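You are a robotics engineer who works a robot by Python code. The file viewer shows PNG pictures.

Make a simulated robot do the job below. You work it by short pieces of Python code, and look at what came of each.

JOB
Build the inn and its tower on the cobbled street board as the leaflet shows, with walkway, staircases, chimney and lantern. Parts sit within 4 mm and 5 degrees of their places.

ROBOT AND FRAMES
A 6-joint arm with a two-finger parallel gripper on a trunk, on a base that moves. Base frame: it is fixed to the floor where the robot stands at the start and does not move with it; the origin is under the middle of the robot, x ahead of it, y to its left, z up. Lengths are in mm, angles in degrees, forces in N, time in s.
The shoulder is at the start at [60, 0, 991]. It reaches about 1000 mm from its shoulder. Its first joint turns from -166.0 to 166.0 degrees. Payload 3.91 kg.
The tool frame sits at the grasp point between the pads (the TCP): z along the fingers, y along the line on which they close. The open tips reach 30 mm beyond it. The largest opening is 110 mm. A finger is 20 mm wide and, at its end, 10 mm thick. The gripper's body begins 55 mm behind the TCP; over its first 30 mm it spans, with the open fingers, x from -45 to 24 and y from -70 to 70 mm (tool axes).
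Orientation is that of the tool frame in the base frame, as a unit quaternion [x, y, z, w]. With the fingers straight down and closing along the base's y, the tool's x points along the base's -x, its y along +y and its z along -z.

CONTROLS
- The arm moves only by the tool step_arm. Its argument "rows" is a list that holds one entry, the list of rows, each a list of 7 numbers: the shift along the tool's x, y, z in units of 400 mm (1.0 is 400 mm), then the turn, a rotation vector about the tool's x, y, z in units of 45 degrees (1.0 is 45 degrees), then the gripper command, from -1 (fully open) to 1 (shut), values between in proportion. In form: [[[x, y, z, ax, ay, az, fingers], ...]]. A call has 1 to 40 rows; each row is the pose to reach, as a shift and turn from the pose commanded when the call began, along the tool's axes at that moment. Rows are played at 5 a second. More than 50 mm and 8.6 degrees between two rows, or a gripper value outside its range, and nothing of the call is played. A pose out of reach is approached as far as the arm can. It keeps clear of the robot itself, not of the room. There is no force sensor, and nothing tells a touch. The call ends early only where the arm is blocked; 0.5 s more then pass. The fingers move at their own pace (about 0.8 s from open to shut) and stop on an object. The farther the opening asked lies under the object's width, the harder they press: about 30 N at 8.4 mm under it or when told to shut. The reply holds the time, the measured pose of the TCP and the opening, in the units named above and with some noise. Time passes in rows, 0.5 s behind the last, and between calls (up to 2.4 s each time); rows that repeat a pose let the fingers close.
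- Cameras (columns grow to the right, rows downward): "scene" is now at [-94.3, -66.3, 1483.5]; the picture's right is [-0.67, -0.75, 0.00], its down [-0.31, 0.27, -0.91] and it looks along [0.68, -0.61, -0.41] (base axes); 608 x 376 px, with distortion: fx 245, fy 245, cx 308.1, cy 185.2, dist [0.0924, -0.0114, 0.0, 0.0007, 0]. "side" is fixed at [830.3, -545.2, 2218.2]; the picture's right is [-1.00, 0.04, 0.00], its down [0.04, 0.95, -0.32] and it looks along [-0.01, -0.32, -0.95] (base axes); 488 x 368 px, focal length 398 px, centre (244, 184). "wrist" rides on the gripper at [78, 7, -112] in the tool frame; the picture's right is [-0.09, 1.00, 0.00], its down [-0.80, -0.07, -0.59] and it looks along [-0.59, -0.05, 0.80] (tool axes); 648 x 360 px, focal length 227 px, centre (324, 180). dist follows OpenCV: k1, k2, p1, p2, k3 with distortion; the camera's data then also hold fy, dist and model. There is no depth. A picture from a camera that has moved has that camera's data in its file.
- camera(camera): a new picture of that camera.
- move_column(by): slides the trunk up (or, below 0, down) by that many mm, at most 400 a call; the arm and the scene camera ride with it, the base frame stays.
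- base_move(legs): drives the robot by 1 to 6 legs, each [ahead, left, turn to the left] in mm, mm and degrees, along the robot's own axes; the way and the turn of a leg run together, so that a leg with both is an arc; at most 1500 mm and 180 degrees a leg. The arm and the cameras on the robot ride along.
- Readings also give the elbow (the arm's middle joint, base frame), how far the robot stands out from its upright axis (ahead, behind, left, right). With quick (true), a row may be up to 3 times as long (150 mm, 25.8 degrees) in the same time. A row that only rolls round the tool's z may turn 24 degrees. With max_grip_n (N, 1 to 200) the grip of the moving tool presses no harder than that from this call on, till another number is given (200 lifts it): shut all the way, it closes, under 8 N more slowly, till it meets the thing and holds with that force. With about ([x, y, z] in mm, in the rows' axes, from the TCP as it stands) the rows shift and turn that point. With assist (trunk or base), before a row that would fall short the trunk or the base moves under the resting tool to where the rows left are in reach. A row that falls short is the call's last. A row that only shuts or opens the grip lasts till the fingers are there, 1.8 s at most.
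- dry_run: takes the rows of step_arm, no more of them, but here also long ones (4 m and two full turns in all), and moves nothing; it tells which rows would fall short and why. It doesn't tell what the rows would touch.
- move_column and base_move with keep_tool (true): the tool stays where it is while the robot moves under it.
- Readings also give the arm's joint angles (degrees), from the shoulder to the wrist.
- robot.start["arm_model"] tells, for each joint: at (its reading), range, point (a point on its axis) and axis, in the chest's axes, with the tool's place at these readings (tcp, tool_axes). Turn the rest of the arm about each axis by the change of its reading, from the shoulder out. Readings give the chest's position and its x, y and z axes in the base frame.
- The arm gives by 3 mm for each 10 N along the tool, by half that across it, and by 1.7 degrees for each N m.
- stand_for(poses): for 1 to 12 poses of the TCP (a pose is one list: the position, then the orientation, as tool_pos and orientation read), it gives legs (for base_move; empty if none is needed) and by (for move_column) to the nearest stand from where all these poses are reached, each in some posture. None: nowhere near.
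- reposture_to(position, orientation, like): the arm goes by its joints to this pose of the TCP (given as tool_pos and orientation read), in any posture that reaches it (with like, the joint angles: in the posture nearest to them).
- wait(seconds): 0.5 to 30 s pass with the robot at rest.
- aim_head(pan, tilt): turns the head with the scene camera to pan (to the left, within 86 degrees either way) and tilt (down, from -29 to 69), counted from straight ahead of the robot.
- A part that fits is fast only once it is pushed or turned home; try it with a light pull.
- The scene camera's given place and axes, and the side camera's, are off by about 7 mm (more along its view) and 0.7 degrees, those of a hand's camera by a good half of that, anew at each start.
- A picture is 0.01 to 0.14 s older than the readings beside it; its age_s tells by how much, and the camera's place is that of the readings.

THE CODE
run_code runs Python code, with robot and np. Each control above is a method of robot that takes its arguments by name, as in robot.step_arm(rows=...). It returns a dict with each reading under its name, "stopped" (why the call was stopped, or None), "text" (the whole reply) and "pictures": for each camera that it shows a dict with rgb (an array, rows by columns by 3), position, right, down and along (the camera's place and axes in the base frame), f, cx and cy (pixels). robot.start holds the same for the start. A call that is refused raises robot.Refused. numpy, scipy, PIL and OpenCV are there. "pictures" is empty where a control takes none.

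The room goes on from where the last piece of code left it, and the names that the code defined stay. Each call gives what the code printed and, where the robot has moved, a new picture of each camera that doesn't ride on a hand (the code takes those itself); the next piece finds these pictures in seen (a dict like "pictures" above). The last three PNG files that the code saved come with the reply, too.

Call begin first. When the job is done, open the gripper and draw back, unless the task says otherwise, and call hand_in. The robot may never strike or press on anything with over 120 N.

Request:
begin()

```text
The code runs in /workdir/runs/start0.
clock: 0.0
tool_pos: [509.4, 0.4, 1056.4]
orientation: [0.0, 1.0, 0.0, 0.0]
gripper_width: 110.0
joint angles: [-8.3, 21.5, 0.0, 84.6, 0.0, 73.9, 8.3]
elbow: [170.4, 18.2, 1409.8]
trunk travel left (down, up): [-406.0, 134.0]
robot x, y, heading: [1.2, -0.5, -0.0]
stands out: [554.0, 280.0, 280.0, 280.0]
chest position: [0.9, 0.9, 990.0]
chest axes: [[1.0, 0.0, -0.0008], [0.0, 1.0, -0.0001], [0.0008, 0.0001, 1.0]]
head pan, tilt: [-41.7, 24.2]
at 0 s; pictures: scene, side
```

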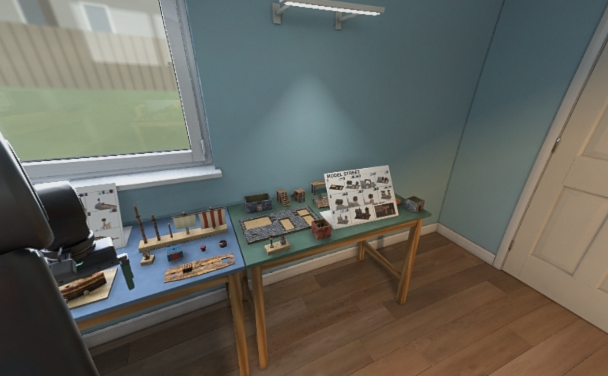

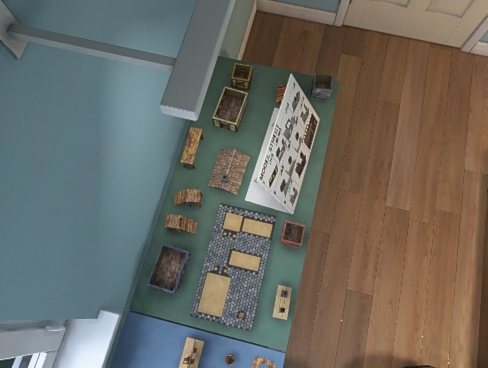

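```python
import numpy as np, cv2, os
from PIL import Image
s=robot.start
for k,v in s.items():
    if k!='pictures': print(k, v)
for k,p in s['pictures'].items():
    print(k,{a:b for a,b in p.items() if a!='rgb'})
def save(img,name,sc=1,crop=None):
    if crop is not None:
        x0,y0,x1,y1=crop; img=img[y0:y1,x0:x1]
    if sc!=1: img=cv2.resize(img,None,fx=sc,fy=sc,interpolation=cv2.INTER_CUBIC)
    Image.fromarray(img).save(name)
save(s['pictures']['side']['rgb'],'a.png',4,(120,40,360,350))
save(s['pictures']['scene']['rgb'],'b.png',5,(210,140,450,290))
```

```text
stopped None
text clock: 0.0
tool_pos: [509.4, 0.4, 1056.4]
orientation: [0.0, 1.0, 0.0, 0.0]
gripper_width: 110.0
joint angles: [-8.3, 21.5, 0.0, 84.6, 0.0, 73.9, 8.3]
elbow: [170.4, 18.2, 1409.8]
trunk travel left (down, up): [-406.0, 134.0]
robot x, y, heading: [1.2, -0.5, -0.0]
stands out: [554.0, 280.0, 280.0, 280.0]
chest position: [0.9, 0.9, 990.0]
chest axes: [[1.0, 0.0, -0.0008], [0.0, 1.0, -0.0001], [0.0008, 0.0001, 1.0]]
head pan, tilt: [-41.7, 24.2]
clock 0.0
tool_pos [509.4, 0.4, 1056.4]
orientation [0.0, 1.0, 0.0, 0.0]
gripper_width 110.0
joint angles [-8.3, 21.5, 0.0, 84.6, 0.0, 73.9, 8.3]
elbow [170.4, 18.2, 1409.8]
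trunk travel left (down, up) [-406.0, 134.0]
robot x, y, heading [1.2, -0.5, -0.0]
stands out [554.0, 280.0, 280.0, 280.0]
chest position [0.9, 0.9, 990.0]
chest axes [[1.0, 0.0, -0.0008], [0.0, 1.0, -0.0001], [0.0008, 0.0001, 1.0]]
head pan, tilt [-41.7, 24.2]
arm_model {'at': [-8.32, 21.5, 0.0, 84.58, 0.0, 73.91, 8.31], 'range': [[-164.0, 164.0], [-84.0, 118.0], [0.0, 0.0], [2.0, 152.0], [-164.0, 164.0], [-115.0, 115.0], [-172.0, 172.0]], 'point': [[59.4, -0.1, -179.8], [59.2, -0.1, 0.2], [105.9, 6.7, 120.2], [168.8, 16.0, 418.7], [264.7, 30.0, 338.8], [506.9, -0.4, 271.1], [507.0, -0.4, 201.1]], 'axis': [[0.0008, 0.0001, -1.0], [-0.1446, 0.9895, 0.0], [0.0, 0.0, 0.0], [-0.1446, 0.9895, 0.0], [0.951, 0.139, -0.2763], [-0.1447, 0.9895, -0.0001], [0.0008, 0.0, -1.0]], 'slides': [False, False, False, False, False, False, False], 'tcp': [507.1, -0.4, 66.1], 'tool_axes': [[-1.0, -0.0001, -0.0008], [-0.0001, 1.0, 0.0], [0.0008, 0.0, -1.0]]}
scene {'position': array([ -94.3,  -66.3, 1483.5]), 'right': array([-6.656e-01, -7.463e-01,  6.000e-04]), 'down': array([-0.3069,  0.273 , -0.9117]), 'along': array([ 0.6803, -0.607 , -0.4108]), 'f': 245.0, 'cx': 308.1, 'cy': 185.2, 'fy': 245.0, 'dist': array([ 0.0924, -0.0114,  0.    ,  0.0007,  0.    ]), 'model': 'radial', 'age_s': 0.112}
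wrist {'position': array([ 429.4,    5.9, 1168.2]), 'right': array([ 0.0879,  0.9961, -0.0022]), 'down': array([ 0.8022, -0.0695,  0.5929]), 'along': array([ 0.5905, -0.0539, -0.8053]), 'f': 226.8, 'cx': 324.0, 'cy': 180.0, 'age_s': 0.1}
side {'position': array([ 830.3, -545.2, 2218.2]), 'right': array([-0.9993,  0.0386,  0.    ]), 'down': array([ 0.0366,  0.9481, -0.3158]), 'along': array([-0.0122, -0.3156, -0.9488]), 'f': 397.5, 'cx': 244.0, 'cy': 184.0, 'age_s': 0.092}
at 0 s; pictures: a.png, b.png
```

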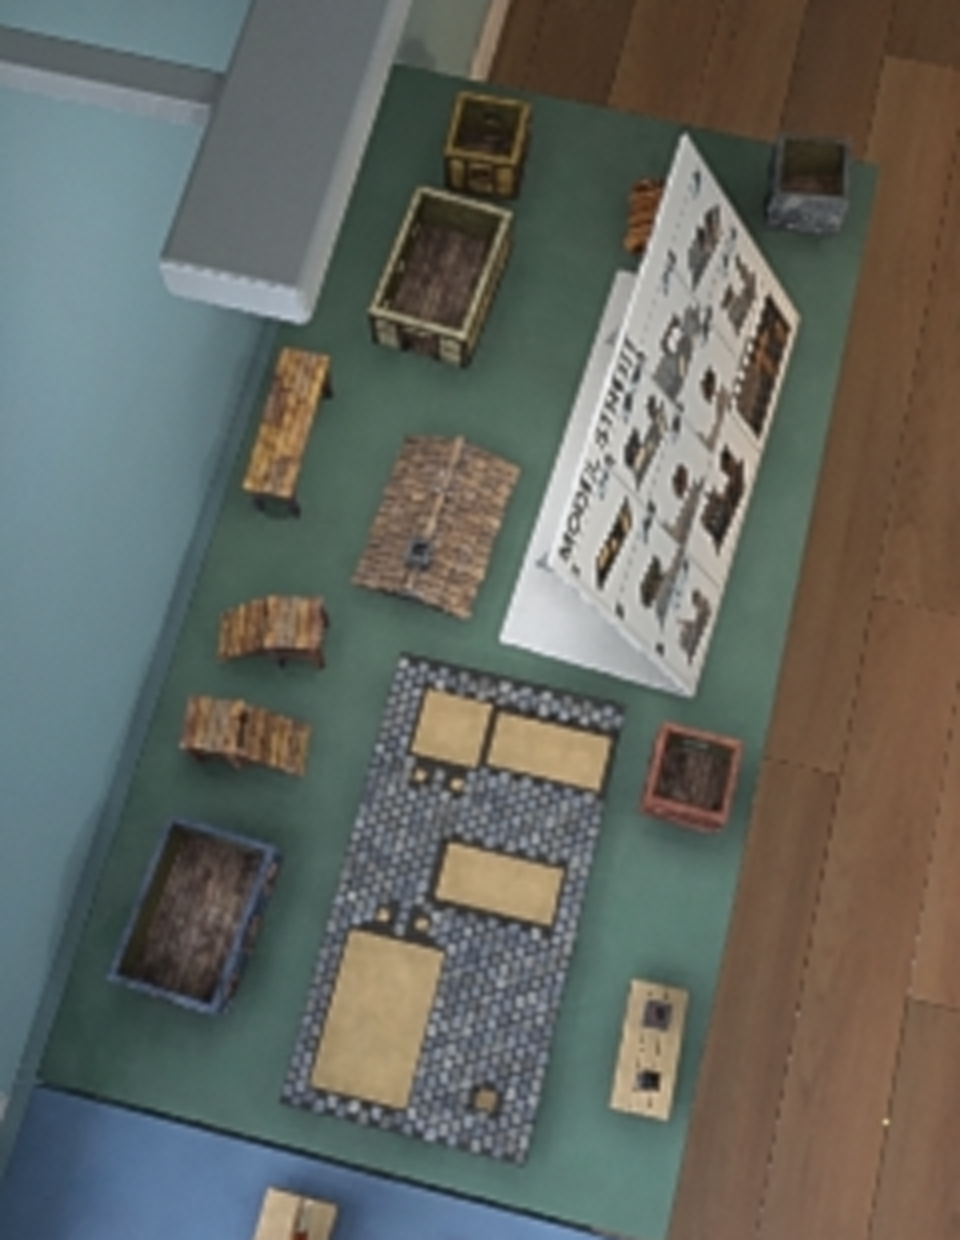

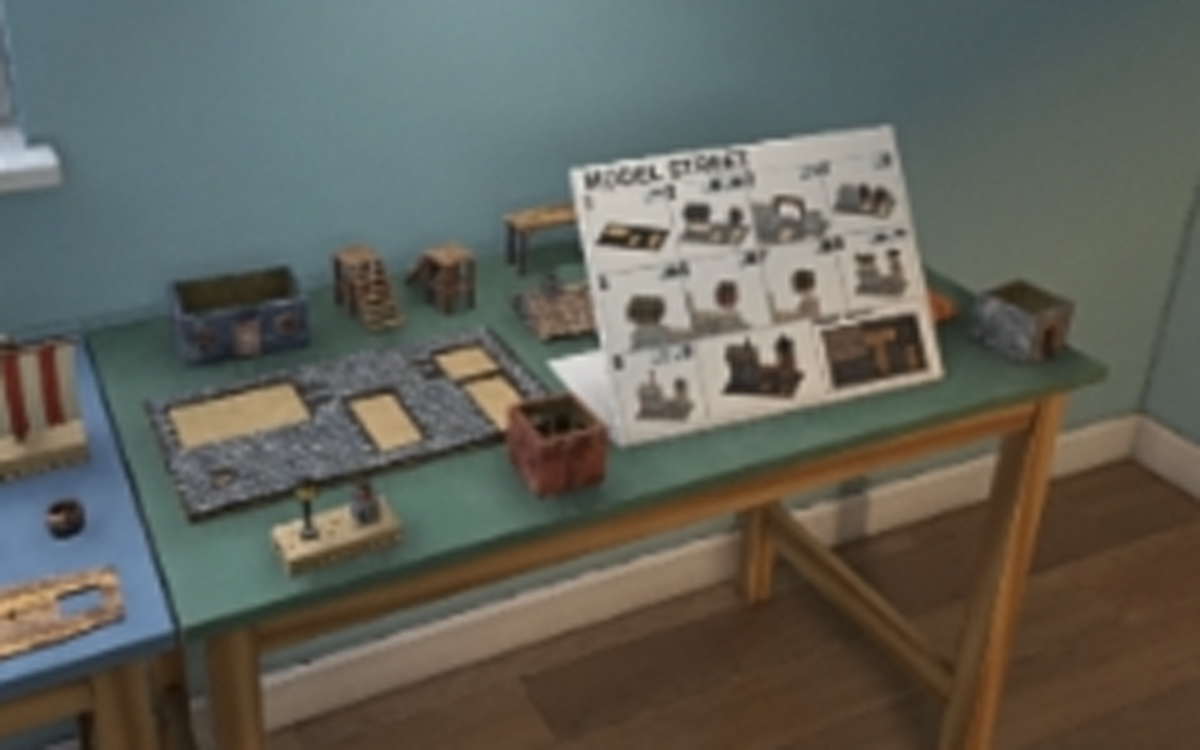

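```python
from scipy.spatial.transform import Rotation as Rot
def ray(p,u,v):
    x=(u-p['cx'])/p['f']; y=(v-p['cy'])/p.get('fy',p['f'])
    if 'dist' in p:
        K=np.array([[p['f'],0,p['cx']],[0,p['fy'],p['cy']],[0,0,1]])
        x,y=cv2.undistortPoints(np.array([[[u,v]]],float),K,np.array(p['dist']))[0,0]
    d=x*np.array(p['right'])+y*np.array(p['down'])+np.array(p['along'])
    return np.array(p['position'],float),d/np.linalg.norm(d)
def onz(p,u,v,z):
    o,d=ray(p,u,v); return o+d*(z-o[2])/d[2]
def tri(obs):
    A=np.zeros((3,3));b=np.zeros(3);R=[]
    for p,u,v in obs:
        o,d=ray(p,u,v);M=np.eye(3)-np.outer(d,d);A+=M;b+=M@o;R.append((o,M))
    X=np.linalg.solve(A,b)
    return X,[round(float(np.linalg.norm(M@(X-o))),1) for o,M in R]
def proj(p,X):
    X=np.atleast_2d(X)-np.array(p['position'])
    c=np.stack([X@p['right'],X@p['down'],X@p['along']],1)
    x=c[:,0]/c[:,2];y=c[:,1]/c[:,2]
    if 'dist' in p:
        k1,k2,p1,p2,k3=p['dist'];r2=x*x+y*y;g=1+k1*r2+k2*r2**2+k3*r2**3
        x,y=x*g+2*p1*x*y+p2*(r2+2*x*x),y*g+p1*(r2+2*y*y)+2*p2*x*y
    return np.stack([x*p['f']+p['cx'],y*p.get('fy',p['f'])+p['cy']],1)
np.set_printoptions(precision=2,suppress=True,linewidth=150)
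sc=s['pictures']['scene'];sd=s['pictures']['side']
def A(x,y):return (sd,120+x/4,40+y/4)
def B(x,y):return (sc,210+x/5,140+y/5)
for n,a,b in [('board NL',(527,1163),(193,518)),('board FL',(281,1103),(147,403)),('board FR',(402,655),(484,328)),('leaf TL',(552,565),(571,168)),('leaf TR',(685,133),(890,127)),('leaf BL',(692,695),(622,443)),('leaf BR',(800,318),(943,376)),('table NR',(878,163),(1108,370))]:
    print(n,*tri([A(*a),B(*b)]))
for n,a in [('t NL',(665,1235)),('t FL',(38,1085)),('tFR',(392,65)),('tNR',(878,163))]:
    print(n,onz(*A(*a),750))
print('lamp',tri([A(300,320),(sc,383,8)]), tri([A(300,320),(sc,284,3)]))
```

```text
board NL [ 806.25 -494.6   748.41] [2.3, 2.3]
board FL [1018.53 -554.41  749.82] [0.1, 0.1]
board FR [ 907.47 -955.59  741.87] [4.8, 4.8]
leaf TL [ 770.2  -957.66  995.26] [2.4, 2.4]
leaf TR [  632.06 -1365.27   983.16] [5.8, 5.8]
leaf BL [ 630.88 -907.3   735.09] [4.6, 4.6]
leaf BR [  487.58 -1308.18   724.8 ] [7.0, 7.0]
table NR [  381.15 -1501.23   706.76] [8.8, 8.8]
t NL [ 689.9  -434.43  750.  ]
t FL [1232.16 -577.65  750.  ]
tFR [  902.04 -1624.43   750.  ]
tNR [  386.86 -1481.22   750.  ]
lamp (array([ 743.72, -956.04, 1662.35]), [188.1, 188.1]) (array([ 886.21, -807.72, 1725.  ]), [3.1, 3.1])
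at 0 s; pictures: none, as the robot has not moved
```

```python
ims=[]
for pan,tilt in [(-85,50),(-40,60)]:
    r=robot.aim_head(pan=pan,tilt=tilt)
    p=robot.camera(camera='scene')['pictures']['scene'];ims.append(p['rgb'])
print(r['text'])
r=robot.camera(camera='wrist');print(r['text']);ims.append(r['pictures']['wrist']['rgb'][:,:608])
save(np.vstack(ims),'a.png')
for i in range(5):
    r=robot.wait(seconds=0.5);print(r['tool_pos'],r['orientation'],r['gripper_width'])
```

```text
clock: 3.0
tool_pos: [509.7, 0.4, 1056.4]
orientation: [0.0, 1.0, 0.0, -0.001]
gripper_width: 110.0
joint angles: [-8.3, 21.6, 0.0, 84.5, 0.0, 74.0, 8.3]
elbow: [170.4, 18.2, 1409.8]
trunk travel left (down, up): [-406.0, 134.0]
robot x, y, heading: [1.2, -0.5, -0.0]
stands out: [554.0, 280.0, 280.0, 280.0]
chest position: [0.9, 0.9, 990.0]
chest axes: [[1.0, 0.0, -0.0008], [0.0, 1.0, -0.0001], [0.0008, 0.0001, 1.0]]
head pan, tilt: [-40.0, 59.9]
taken
[509.7, 0.4, 1056.4] [0.0, 1.0, 0.0, -0.001] 110.0
[509.7, 0.4, 1056.4] [0.0, 1.0, 0.0, -0.001] 110.0
[509.7, 0.4, 1056.4] [0.0, 1.0, 0.0, -0.001] 110.0
[509.7, 0.4, 1056.4] [0.0, 1.0, 0.0, -0.001] 110.0
[509.7, 0.4, 1056.4] [0.0, 1.0, 0.0, -0.001] 110.0
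at 6 s; pictures: scene, side, a.png
```

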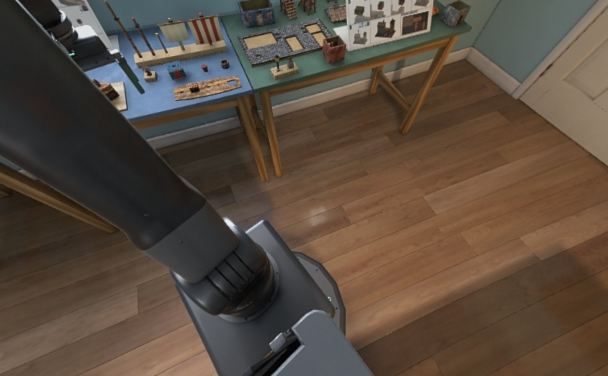

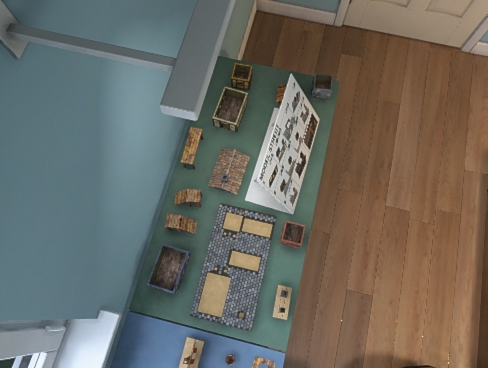

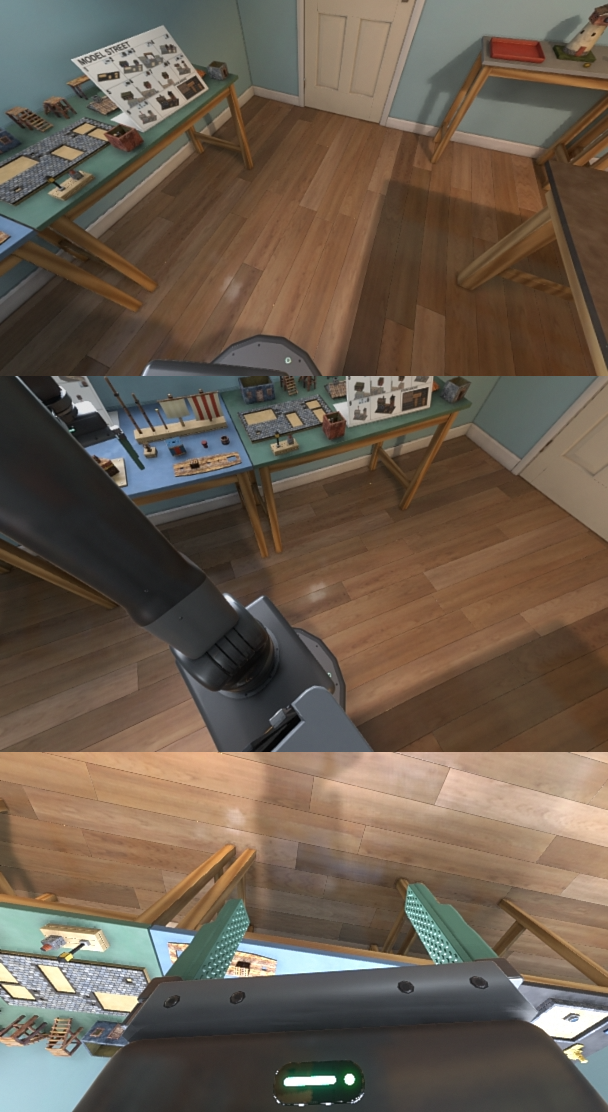

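```python
r=robot.aim_head(pan=-85,tilt=50)
p=robot.camera(camera='scene')['pictures']['scene']
print(onz(p,545,160,750),onz(p,600,370,750),onz(p,460,285,0),onz(p,433,162,0),onz(p,305,107,0),onz(p,250,167,0),onz(p,135,310,0))
ST={}
def upd(r):
    ST['r']=r;ST['p']=np.array(r['tool_pos'],float);ST['R']=Rot.from_quat(r['orientation']);ST['w']=r['gripper_width']
    return r
upd(r)
ST['cp']=ST['p'].copy();ST['cR']=ST['R'];ST['g']=-1.0
def sync():
    ST['cp']=ST['p'].copy();ST['cR']=ST['R']
def gcmd(w): return float(np.clip(1-2*w/110,-1,1))
def Rdown(yaw,tilt=0,roll=0):
    # yaw: heading of the tool's -x; tilt>0: fingers point ahead
    return Rot.from_euler('z',yaw,degrees=True)*Rot.from_euler('x',roll,degrees=True)*Rot.from_euler('y',-tilt,degrees=True)*Rot.from_quat([0,1,0,0])
def mkrows(path,p0,R0):
    rows=[]
    for p,R,g in path:
        rows.append([float(x) for x in list(R0.inv().apply(p-p0)/400)+list((R0.inv()*R).as_rotvec(degrees=True)/45)+[g]])
    return rows
def interp(p0,R0,p1,R1,g,step,astep):
    rv=(R0.inv()*R1).as_rotvec()
    n=int(max(1,np.ceil(np.linalg.norm(p1-p0)/step),np.ceil(np.degrees(np.linalg.norm(rv))/astep)))
    return [(p0+(p1-p0)*i/n,R0*Rot.from_rotvec(rv*i/n),g) for i in range(1,n+1)]
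def play(path,**kw):
    for i in range(0,len(path),40):
        ch=path[i:i+40]
        r=upd(robot.step_arm(rows=[mkrows(ch,ST['cp'],ST['cR'])],**kw))
        ST['cp'],ST['cR'],ST['g']=ch[-1][0].copy(),ch[-1][1],ch[-1][2]
        if r['stopped']:
            print('STOPPED',r['stopped'],r['text']);sync();raise RuntimeError('stopped')
    return r
def move(p=None,R=None,step=35,astep=7,hold=1,d=None,**kw):
    if d is not None: p=ST['cp']+np.array(d,float)
    p=ST['cp'] if p is None else np.array(p,float);R=ST['cR'] if R is None else R
    path=interp(ST['cp'],ST['cR'],p,R,ST['g'],step,astep);path+=[path[-1]]*hold
    r=play(path,**kw)
    e=ST['p']-p;ea=(ST['R']*R.inv()).as_rotvec(degrees=True)
    if np.linalg.norm(e)>3 or np.linalg.norm(ea)>1: print('  err',e,ea)
    return r
def dry(p,R):
    r=robot.dry_run(rows=[mkrows([(np.array(p,float),R,ST['g'])],ST['cp'],ST['cR'])]);return r['text']
def cam(n='wrist'):
    return robot.camera(camera=n)['pictures'][n]
r=move(d=[-60,0,80]);print(r['text'])
```

```text
[-985.76 -864.65  750.  ] [-767.33 -210.11  750.  ] [-958.07 -645.      0.  ] [-1047.12 -1627.61     0.  ] [   71.2  -2344.78     0.  ] [  434.17 -1441.3      0.  ] [ 763.12 -369.34    0.  ]
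  err [ 1.2 -3.  -0.3] [ 0.   -0.11  0.  ]
clock: 8.2
tool_pos: [450.9, -2.6, 1136.1]
orientation: [0.0, 1.0, 0.0, 0.0]
gripper_width: 110.0
joint angles: [-9.3, 10.6, 0.0, 84.6, 0.0, 84.7, 9.3]
elbow: [88.5, 5.1, 1424.9]
joints allow a turn about the tool's z of: [160.0, -180.0]
trunk travel left (down, up): [-406.0, 134.0]
robot x, y, heading: [1.2, -0.5, -0.0]
stands out: [495.0, 280.0, 280.0, 280.0]
chest position: [0.6, 0.9, 990.0]
chest axes: [[1.0, 0.0, -0.0006], [0.0, 1.0, -0.0001], [0.0006, 0.0001, 1.0]]
head pan, tilt: [-84.9, 49.9]
at 8 s; pictures: scene, side
```

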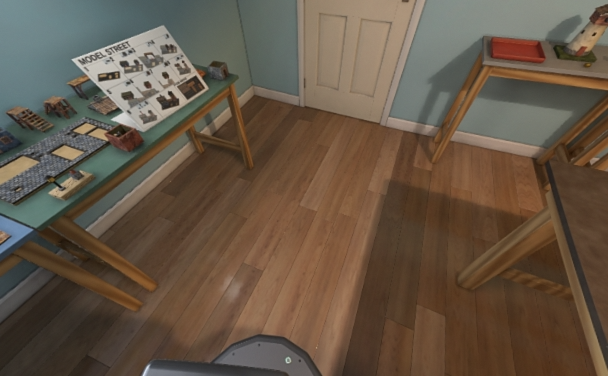

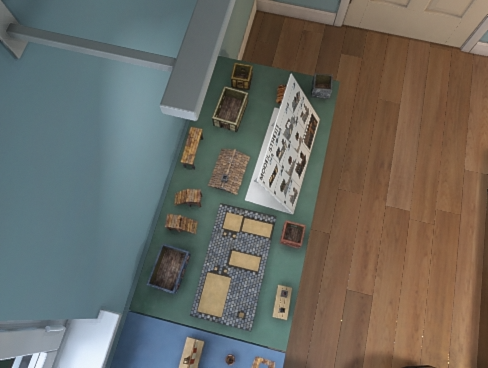

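```python
r=upd(robot.base_move(legs=[[0,0,-16],[290,-917,0]]));print(r['text']);sync()
r=upd(robot.aim_head(pan=0,tilt=42))
```

```text
clock: 14.1
tool_pos: [459.0, -1077.9, 1133.7]
orientation: [0.134, 0.991, 0.0, 0.0]
gripper_width: 110.0
joint angles: [-9.3, 10.7, 0.0, 84.6, 0.0, 84.8, 9.3]
elbow: [110.9, -974.9, 1420.5]
trunk travel left (down, up): [-406.0, 134.0]
robot x, y, heading: [26.8, -955.3, -15.5]
stands out: [495.0, 280.0, 280.0, 280.0]
chest position: [25.8, -955.7, 991.4]
chest axes: [[0.9637, -0.267, -0.0004], [0.267, 0.9637, -0.0003], [0.0004, 0.0002, 1.0]]
head pan, tilt: [-84.9, 49.9]
at 16 s; pictures: scene, side
```

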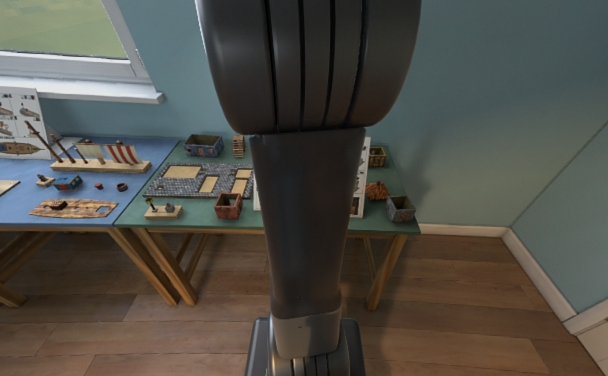

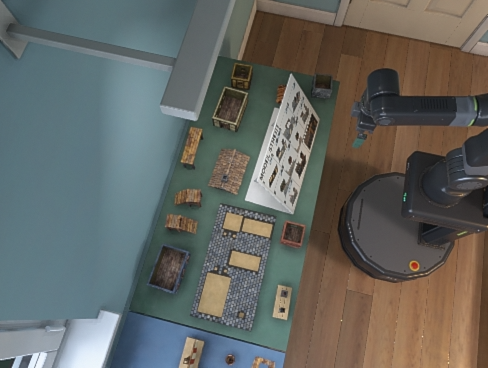

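```python
CAMT=np.array([78,7,-112.])
def tcp_for_cam(c,R): return np.array(c,float)-R.apply(CAMT)
LC=np.array([632,-1132,865.]);h=np.radians(-19.6)
Lf=np.array([np.cos(h),np.sin(h),0]);Ll=np.array([-np.sin(h),np.cos(h),0])
Ln=-Lf*np.cos(np.radians(30))+np.array([0,0,.5]);Lu=Lf*.5+np.array([0,0,.866])
R=Rdown(-19.6,38)
t=tcp_for_cam(LC+Ln*290,R);print(t,R.apply([0,0,1]),dry(t,R))
```

```text
[  515.92 -1098.1    969.76] [ 0.58 -0.21 -0.79] would fall short: row 1 (row 1: the arm can't take that pose from this posture; short by 8.0 mm and 2.0 degrees; another posture of the arm reaches the last pose; with assist the robot looks for a place from which the rows are in reach)
at 16 s; pictures: scene, side
```

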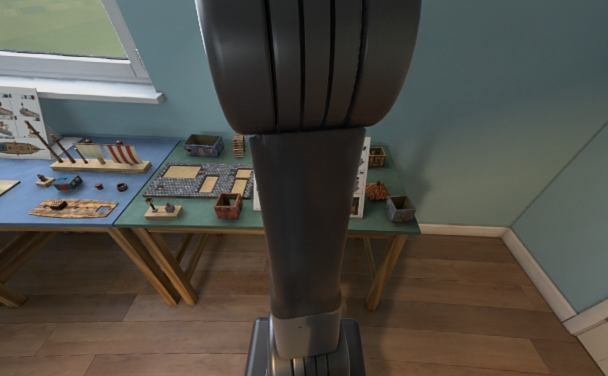

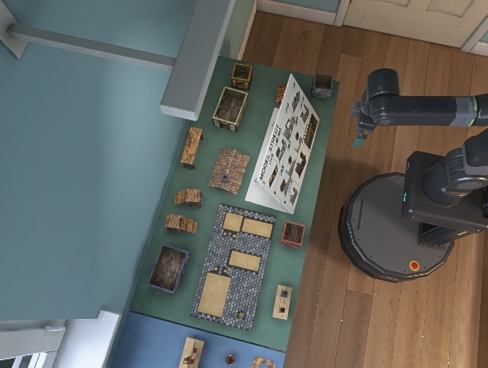

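```python
r=upd(robot.base_move(legs=[[-120,0,0]]));sync()
print(dry(t,R))
r=move(t,R);print(r['text'])
p=cam();L1=p;print({a:b for a,b in p.items() if a!='rgb'})
save(np.ascontiguousarray(p['rgb'][::-1,::-1]),'a.png',2.5)
```

```text
every row is in reach
clock: 19.5
tool_pos: [515.4, -1097.7, 969.7]
orientation: [0.161, 0.932, -0.055, 0.32]
gripper_width: 110.0
joint angles: [-7.3, 31.2, 0.0, 101.2, -33.7, 12.4, 42.1]
elbow: [150.6, -967.5, 1381.4]
joints allow a turn about the tool's z of: [130.0, -220.0]
trunk travel left (down, up): [-406.0, 134.0]
robot x, y, heading: [-85.0, -925.8, -15.5]
stands out: [657.0, 280.0, 280.0, 280.0]
chest position: [-86.1, -924.6, 990.8]
chest axes: [[0.9634, -0.2681, -0.0009], [0.2681, 0.9634, -0.0001], [0.0009, -0.0002, 1.0]]
head pan, tilt: [0.0, 42.0]
{'position': array([  394.4, -1048.8,  1009.2]), 'right': array([0.4 , 0.92, 0.06]), 'down': array([ 0.23, -0.16,  0.96]), 'along': array([ 0.89, -0.37, -0.27]), 'f': 226.8, 'cx': 324.0, 'cy': 180.0, 'age_s': 0.106}
at 20 s; pictures: scene, side, a.png
```

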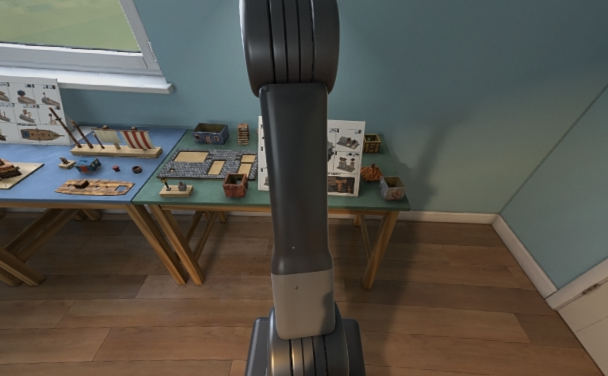

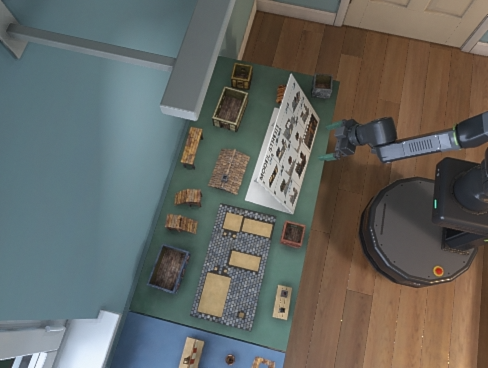

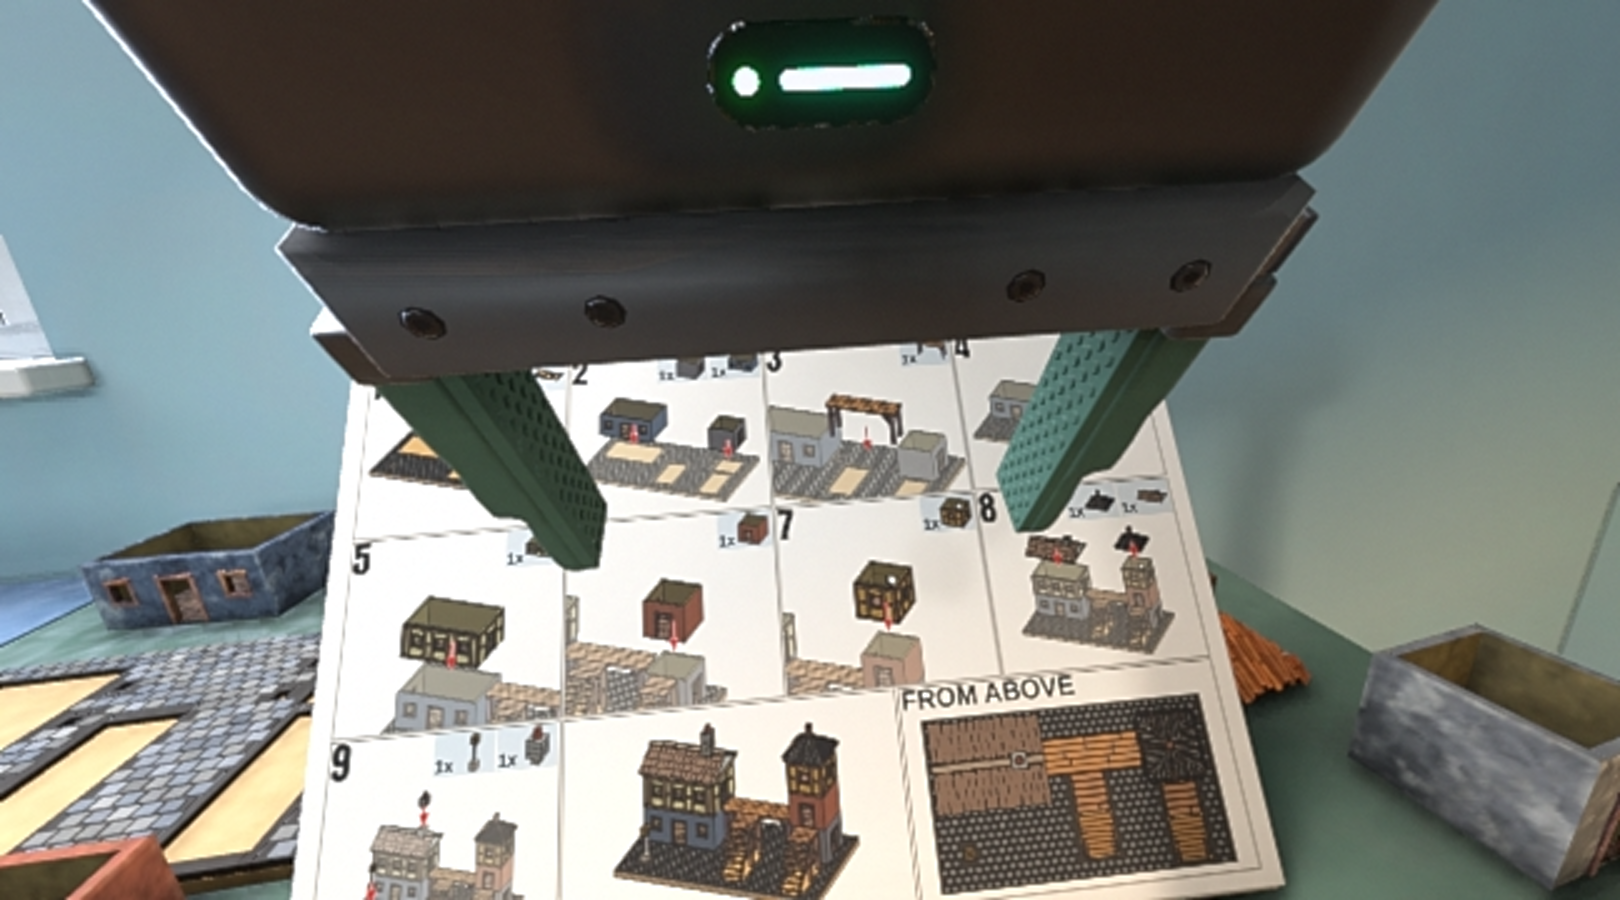

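```python
def flip(p):
    q=dict(p);q['rgb']=np.ascontiguousarray(p['rgb'][::-1,::-1]);q['right']=-np.array(p['right']);q['down']=-np.array(p['down'])
    q['cx']=647-p['cx'];q['cy']=359-p['cy'];return q
PICS={}
def shot(name):
    r=robot.camera(camera='wrist');p=flip(r['pictures']['wrist']);p['tp']=ST['p'].copy();p['tR']=ST['R'];p['w']=ST['w'];p['j']=ST['r']['joint angles'];PICS[name]=p;return p
PICS['L1']=flip(L1);PICS['L1'].update(tp=ST['p'].copy(),tR=ST['R'],w=110)
print(repr(L1['right']),L1['right'].tolist())
R=Rdown(-19.6,30)
t=tcp_for_cam(LC+Ln*270+Lu*130+Ll*70,R);print(t,dry(t,R))
r=move(t,R);p=shot('L2');print(r['joint angles'])
save(p['rgb'],'a.png',2.5)
```

```text
array([0.4 , 0.92, 0.06]) [0.3989, 0.9152, 0.0578]
[  610.48 -1057.46  1054.59] every row is in reach
[-13.7, 35.5, 0.0, 71.3, -12.6, 45.1, 24.4]
at 22 s; pictures: scene, side, a.png
```

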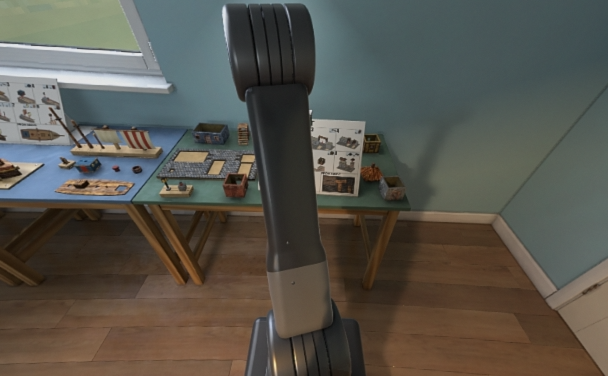

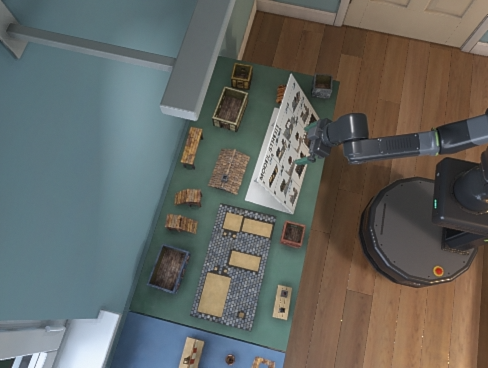

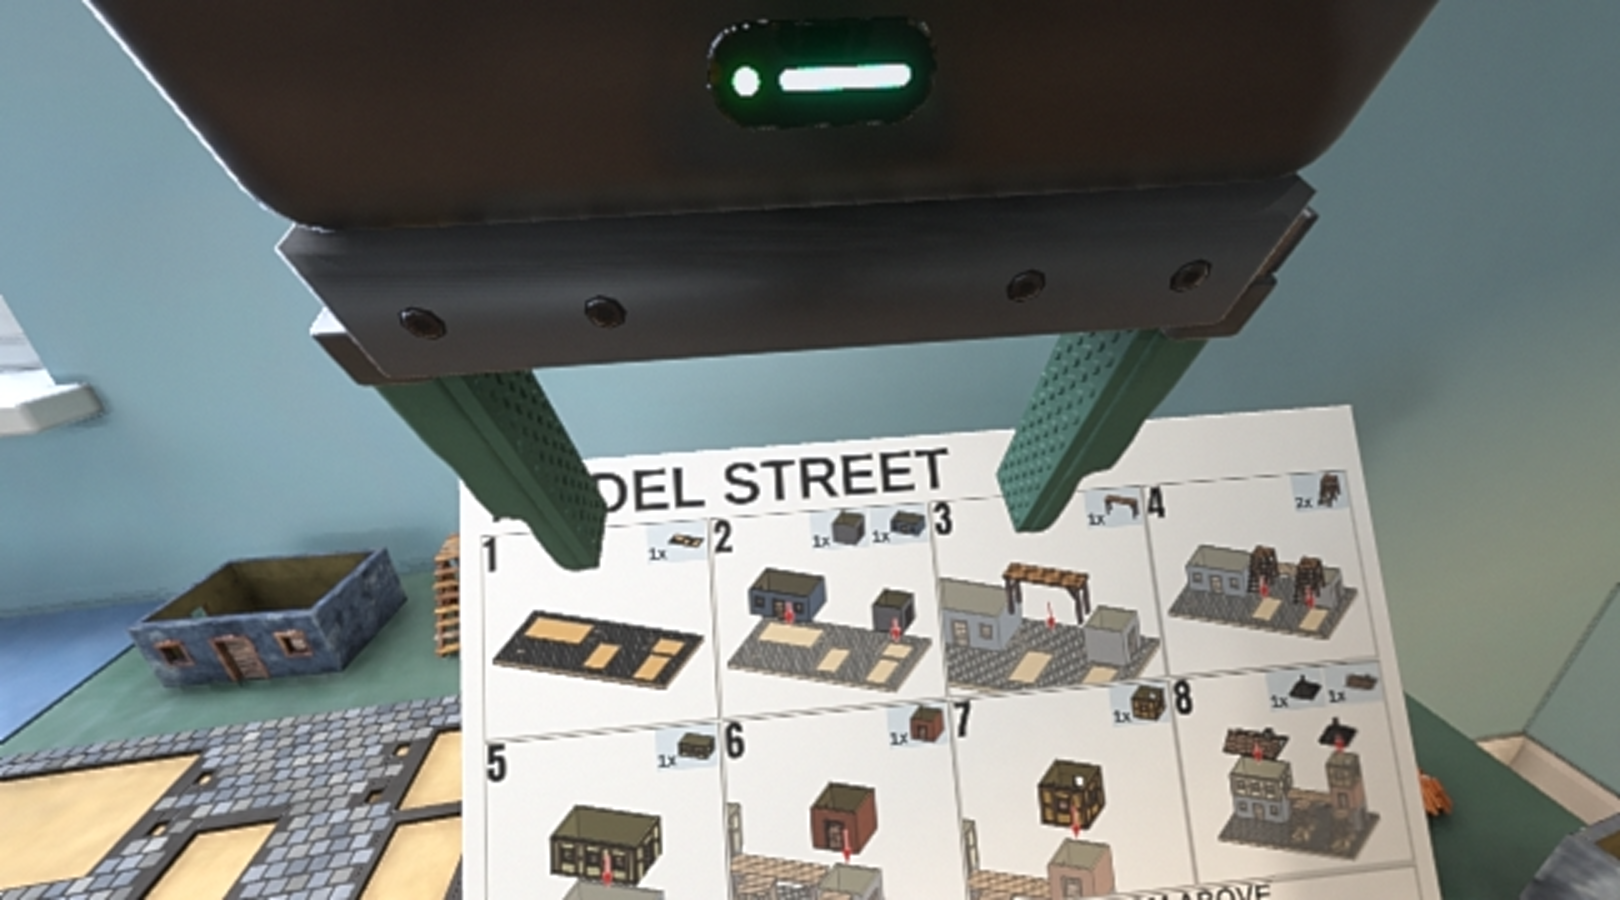

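```python
sift=cv2.SIFT_create(contrastThreshold=0.02)
def feats(p,mask=None):
    g=cv2.cvtColor(cv2.resize(p['rgb'],None,fx=2,fy=2,interpolation=cv2.INTER_CUBIC),cv2.COLOR_RGB2GRAY)
    m=None if mask is None else cv2.resize(mask,None,fx=2,fy=2,interpolation=cv2.INTER_NEAREST)
    k,d=sift.detectAndCompute(g,m);return (np.array([a.pt for a in k])+.5)/2-.5,d
def match(d1,d2,ratio=.75):
    m=cv2.BFMatcher().knnMatch(d1,d2,k=2);return np.array([(a.queryIdx,a.trainIdx) for a,b in m if a.distance<ratio*b.distance])
mk=np.zeros((360,648),np.uint8);mk[160:,190:480]=255
k1,d1=feats(PICS['L1'],mk);k2,d2=feats(PICS['L2'],mk);m=match(d1,d2)
H,inl=cv2.findHomography(k1[m[:,0]],k2[m[:,1]],cv2.RANSAC,1.0)
m=m[inl.ravel()>0];m=m[np.linalg.norm(k1[m[:,0]]-k2[m[:,1]],axis=1)>5]
res=[tri([(PICS['L1'],*k1[i]),(PICS['L2'],*k2[j])]) for i,j in m]
X=np.array([a for a,b in res]);print(len(X),np.mean([b for a,b in res]))
c=X.mean(0);U,S,Vt=np.linalg.svd(X-c);n=Vt[2]*np.sign(Vt[2][2]);print(c,n,S,(c-LC)@Ln,Ln)
```

```text
226 0.3699115044247787
[  638.22 -1132.91   896.64] [-0.82  0.29  0.5 ] [1073.15  580.42    7.17] 10.482135021941438 [-0.82  0.29  0.5 ]
at 22 s; pictures: none, as the robot has not moved
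```

```python
LC=LC+Ln*((c-LC)@Ln)
def rect(p,O,ex,ey,x0,x1,y0,y1,s):
    xs=np.arange(x0,x1,1/s);ys=np.arange(y0,y1,1/s);gx,gy=np.meshgrid(xs,ys)
    P=O+gx.reshape(-1,1)*ex+gy.reshape(-1,1)*ey
    uv=proj(p,P).astype(np.float32)
    return cv2.remap(p['rgb'],uv[:,0].reshape(gx.shape),uv[:,1].reshape(gx.shape),cv2.INTER_LANCZOS4)
R=Rdown(-19.6,27)
for rw,u in enumerate([130,45,-45]):
    cols=[110,-110] if rw%2==0 else [-110,110]
    for l in cols:
        t=tcp_for_cam(LC+Ln*200+Lu*u+Ll*l,R)
        r=move(t,R);shot(f'L{rw}_{l}');print(t,r['joint angles'])
for rw,u in enumerate([-70,20,110]):
    a=rect(PICS[f'L{rw}_110'],LC,-Ll,-Lu,-220,0,u-60,u+55,4.2)
    b=rect(PICS[f'L{rw}_-110'],LC,-Ll,-Lu,0,220,u-60,u+55,4.2)
    save(np.hstack([a,b]),f'r{rw}.png')
```

```text
err [-1.34  1.7  -2.44] [ 0.02  0.22 -0.07]
[  669.44 -1036.    1018.44] [-15.6, 45.2, 0.0, 59.9, -11.7, 49.9, 25.4]
[  595.64 -1243.25  1018.44] [5.2, 43.3, 0.0, 60.6, 0.6, 49.1, -1.3]
  err [-3.4  -2.11 -1.03] [ 0.09 -0.02 -0.04]
[  555.6  -1228.99   944.83] [5.3, 42.9, 0.0, 74.6, 0.8, 35.4, -1.7]
[  629.4  -1021.74   944.83] [-17.0, 44.8, 0.0, 74.4, -16.1, 36.6, 32.1]
[  587.01 -1006.64   866.89] [-18.1, 47.4, 0.0, 87.4, -27.2, 22.2, 45.5]
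  err [-2.41 -1.9   1.21] [-0.08  0.13 -0.21]
[  513.21 -1213.9    866.89] [5.5, 45.4, 0.0, 85.9, 1.5, 21.8, -2.6]
at 33 s; pictures: scene, side, r0.png, r1.png, r2.png
```

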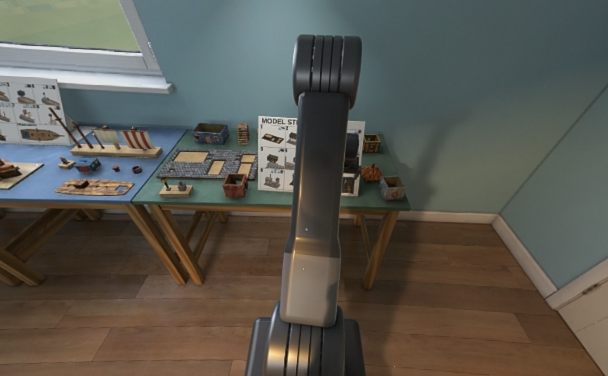

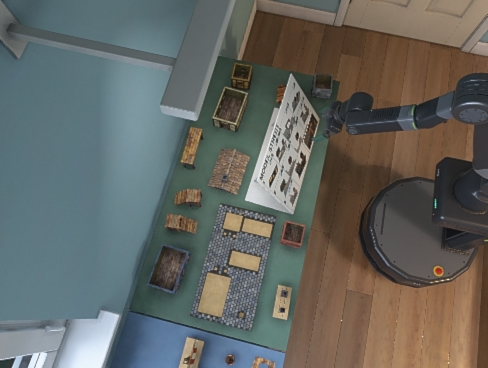

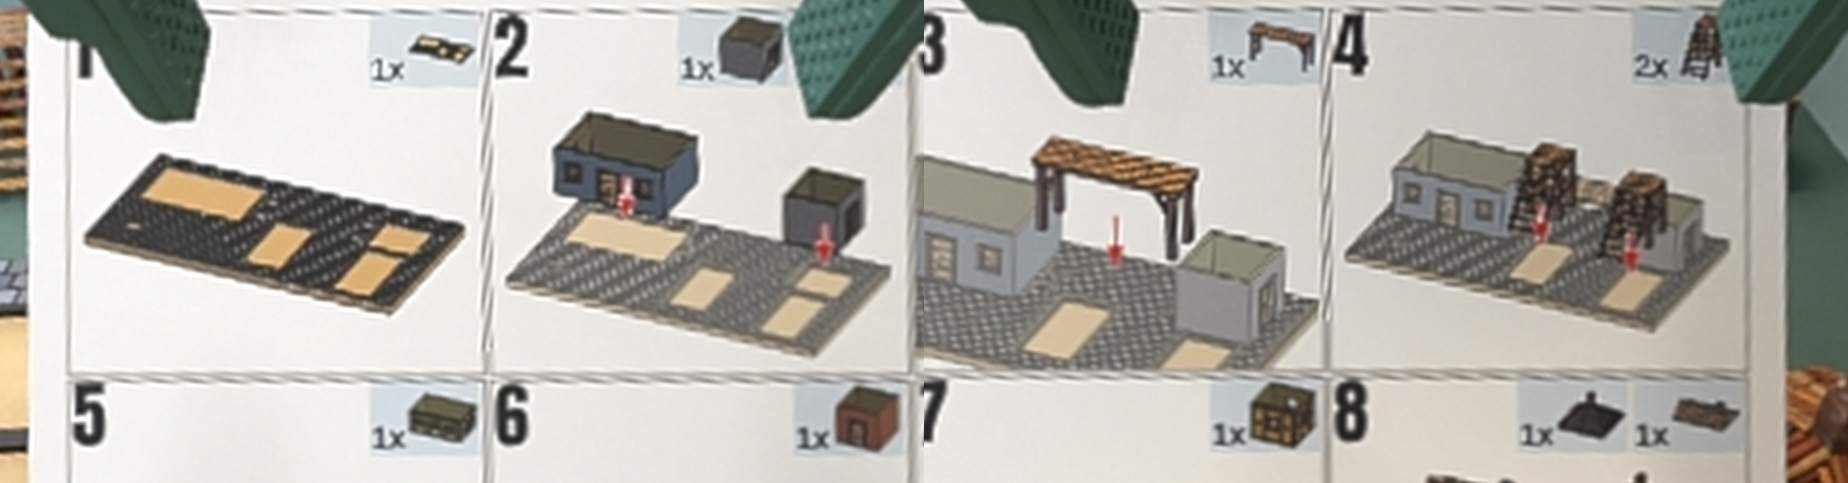

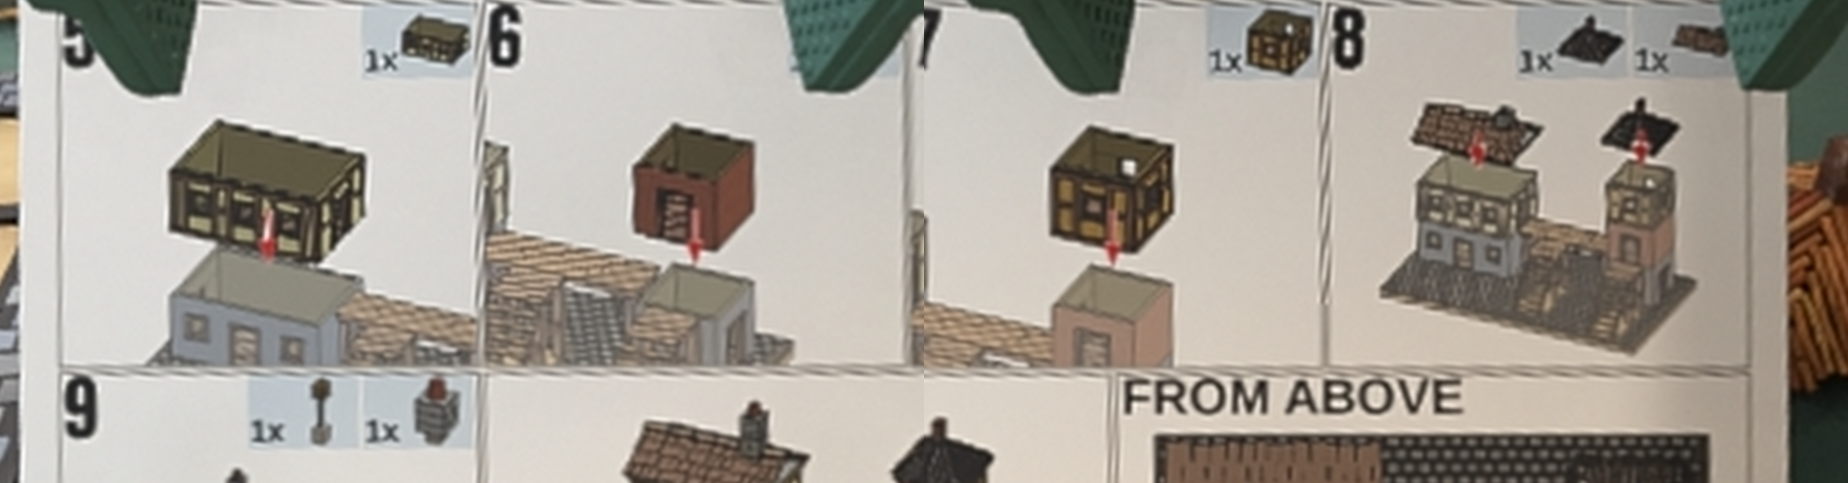

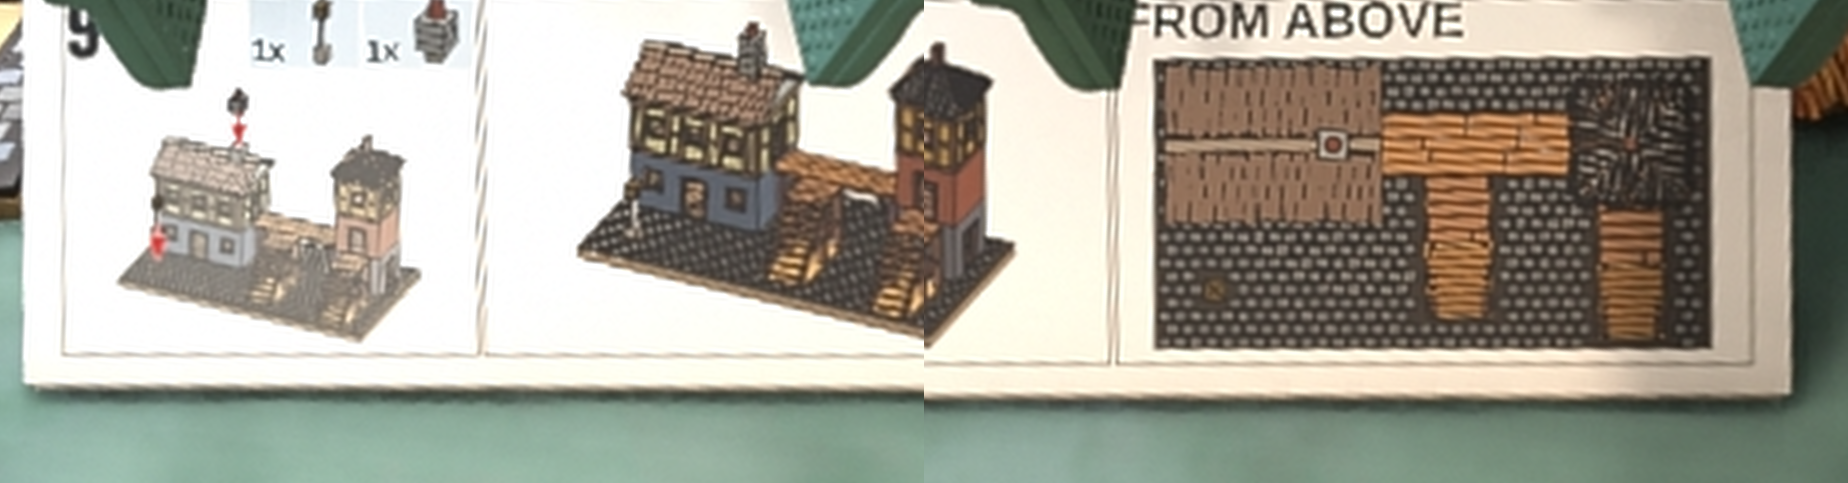

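```python
R=Rdown(-19.6,30)
t=tcp_for_cam(LC+Ln*195+Lu*-25+Ll*20,R);r=move(t,R);print(ST['p']-t)
r=upd(robot.wait(seconds=1));print(ST['p']-t)
p=shot('Lc');a=rect(p,LC,-Ll,-Lu,-110,50,45,140,8);save(a,'a.png')
t=tcp_for_cam(LC+Ln*195+Lu*75+Ll*-45,R);r=move(t,R);print(ST['p']-t)
r=upd(robot.wait(seconds=1));print(ST['p']-t)
p=shot('Lc7');a=rect(p,LC,-Ll,-Lu,0,100,-45,50,8)
t=tcp_for_cam(LC+Ln*195+Lu*75+Ll*155,R);r=move(t,R);print(ST['p']-t)
r=upd(robot.wait(seconds=1));print(ST['p']-t)
p=shot('Lc5');b=rect(p,LC,-Ll,-Lu,-205,-105,-45,50,8);save(np.hstack([b,a]),'b.png')
```

```text
err [ 2.57 -0.09  1.7 ] [ 0.04  0.11 -0.06]
[ 2.57 -0.09  1.7 ]
[ 2.47 -0.19  1.8 ]
  err [ 0.07 -3.08  1.5 ] [ 0.06  0.22 -0.07]
[ 0.07 -3.08  1.5 ]
[ 0.07 -3.18  1.7 ]
  err [-3.12  0.51  1.5 ] [-0.02  0.24 -0.21]
[-3.12  0.51  1.5 ]
[-3.12  0.31  1.5 ]
at 41 s; pictures: scene, side, a.png, b.png
```

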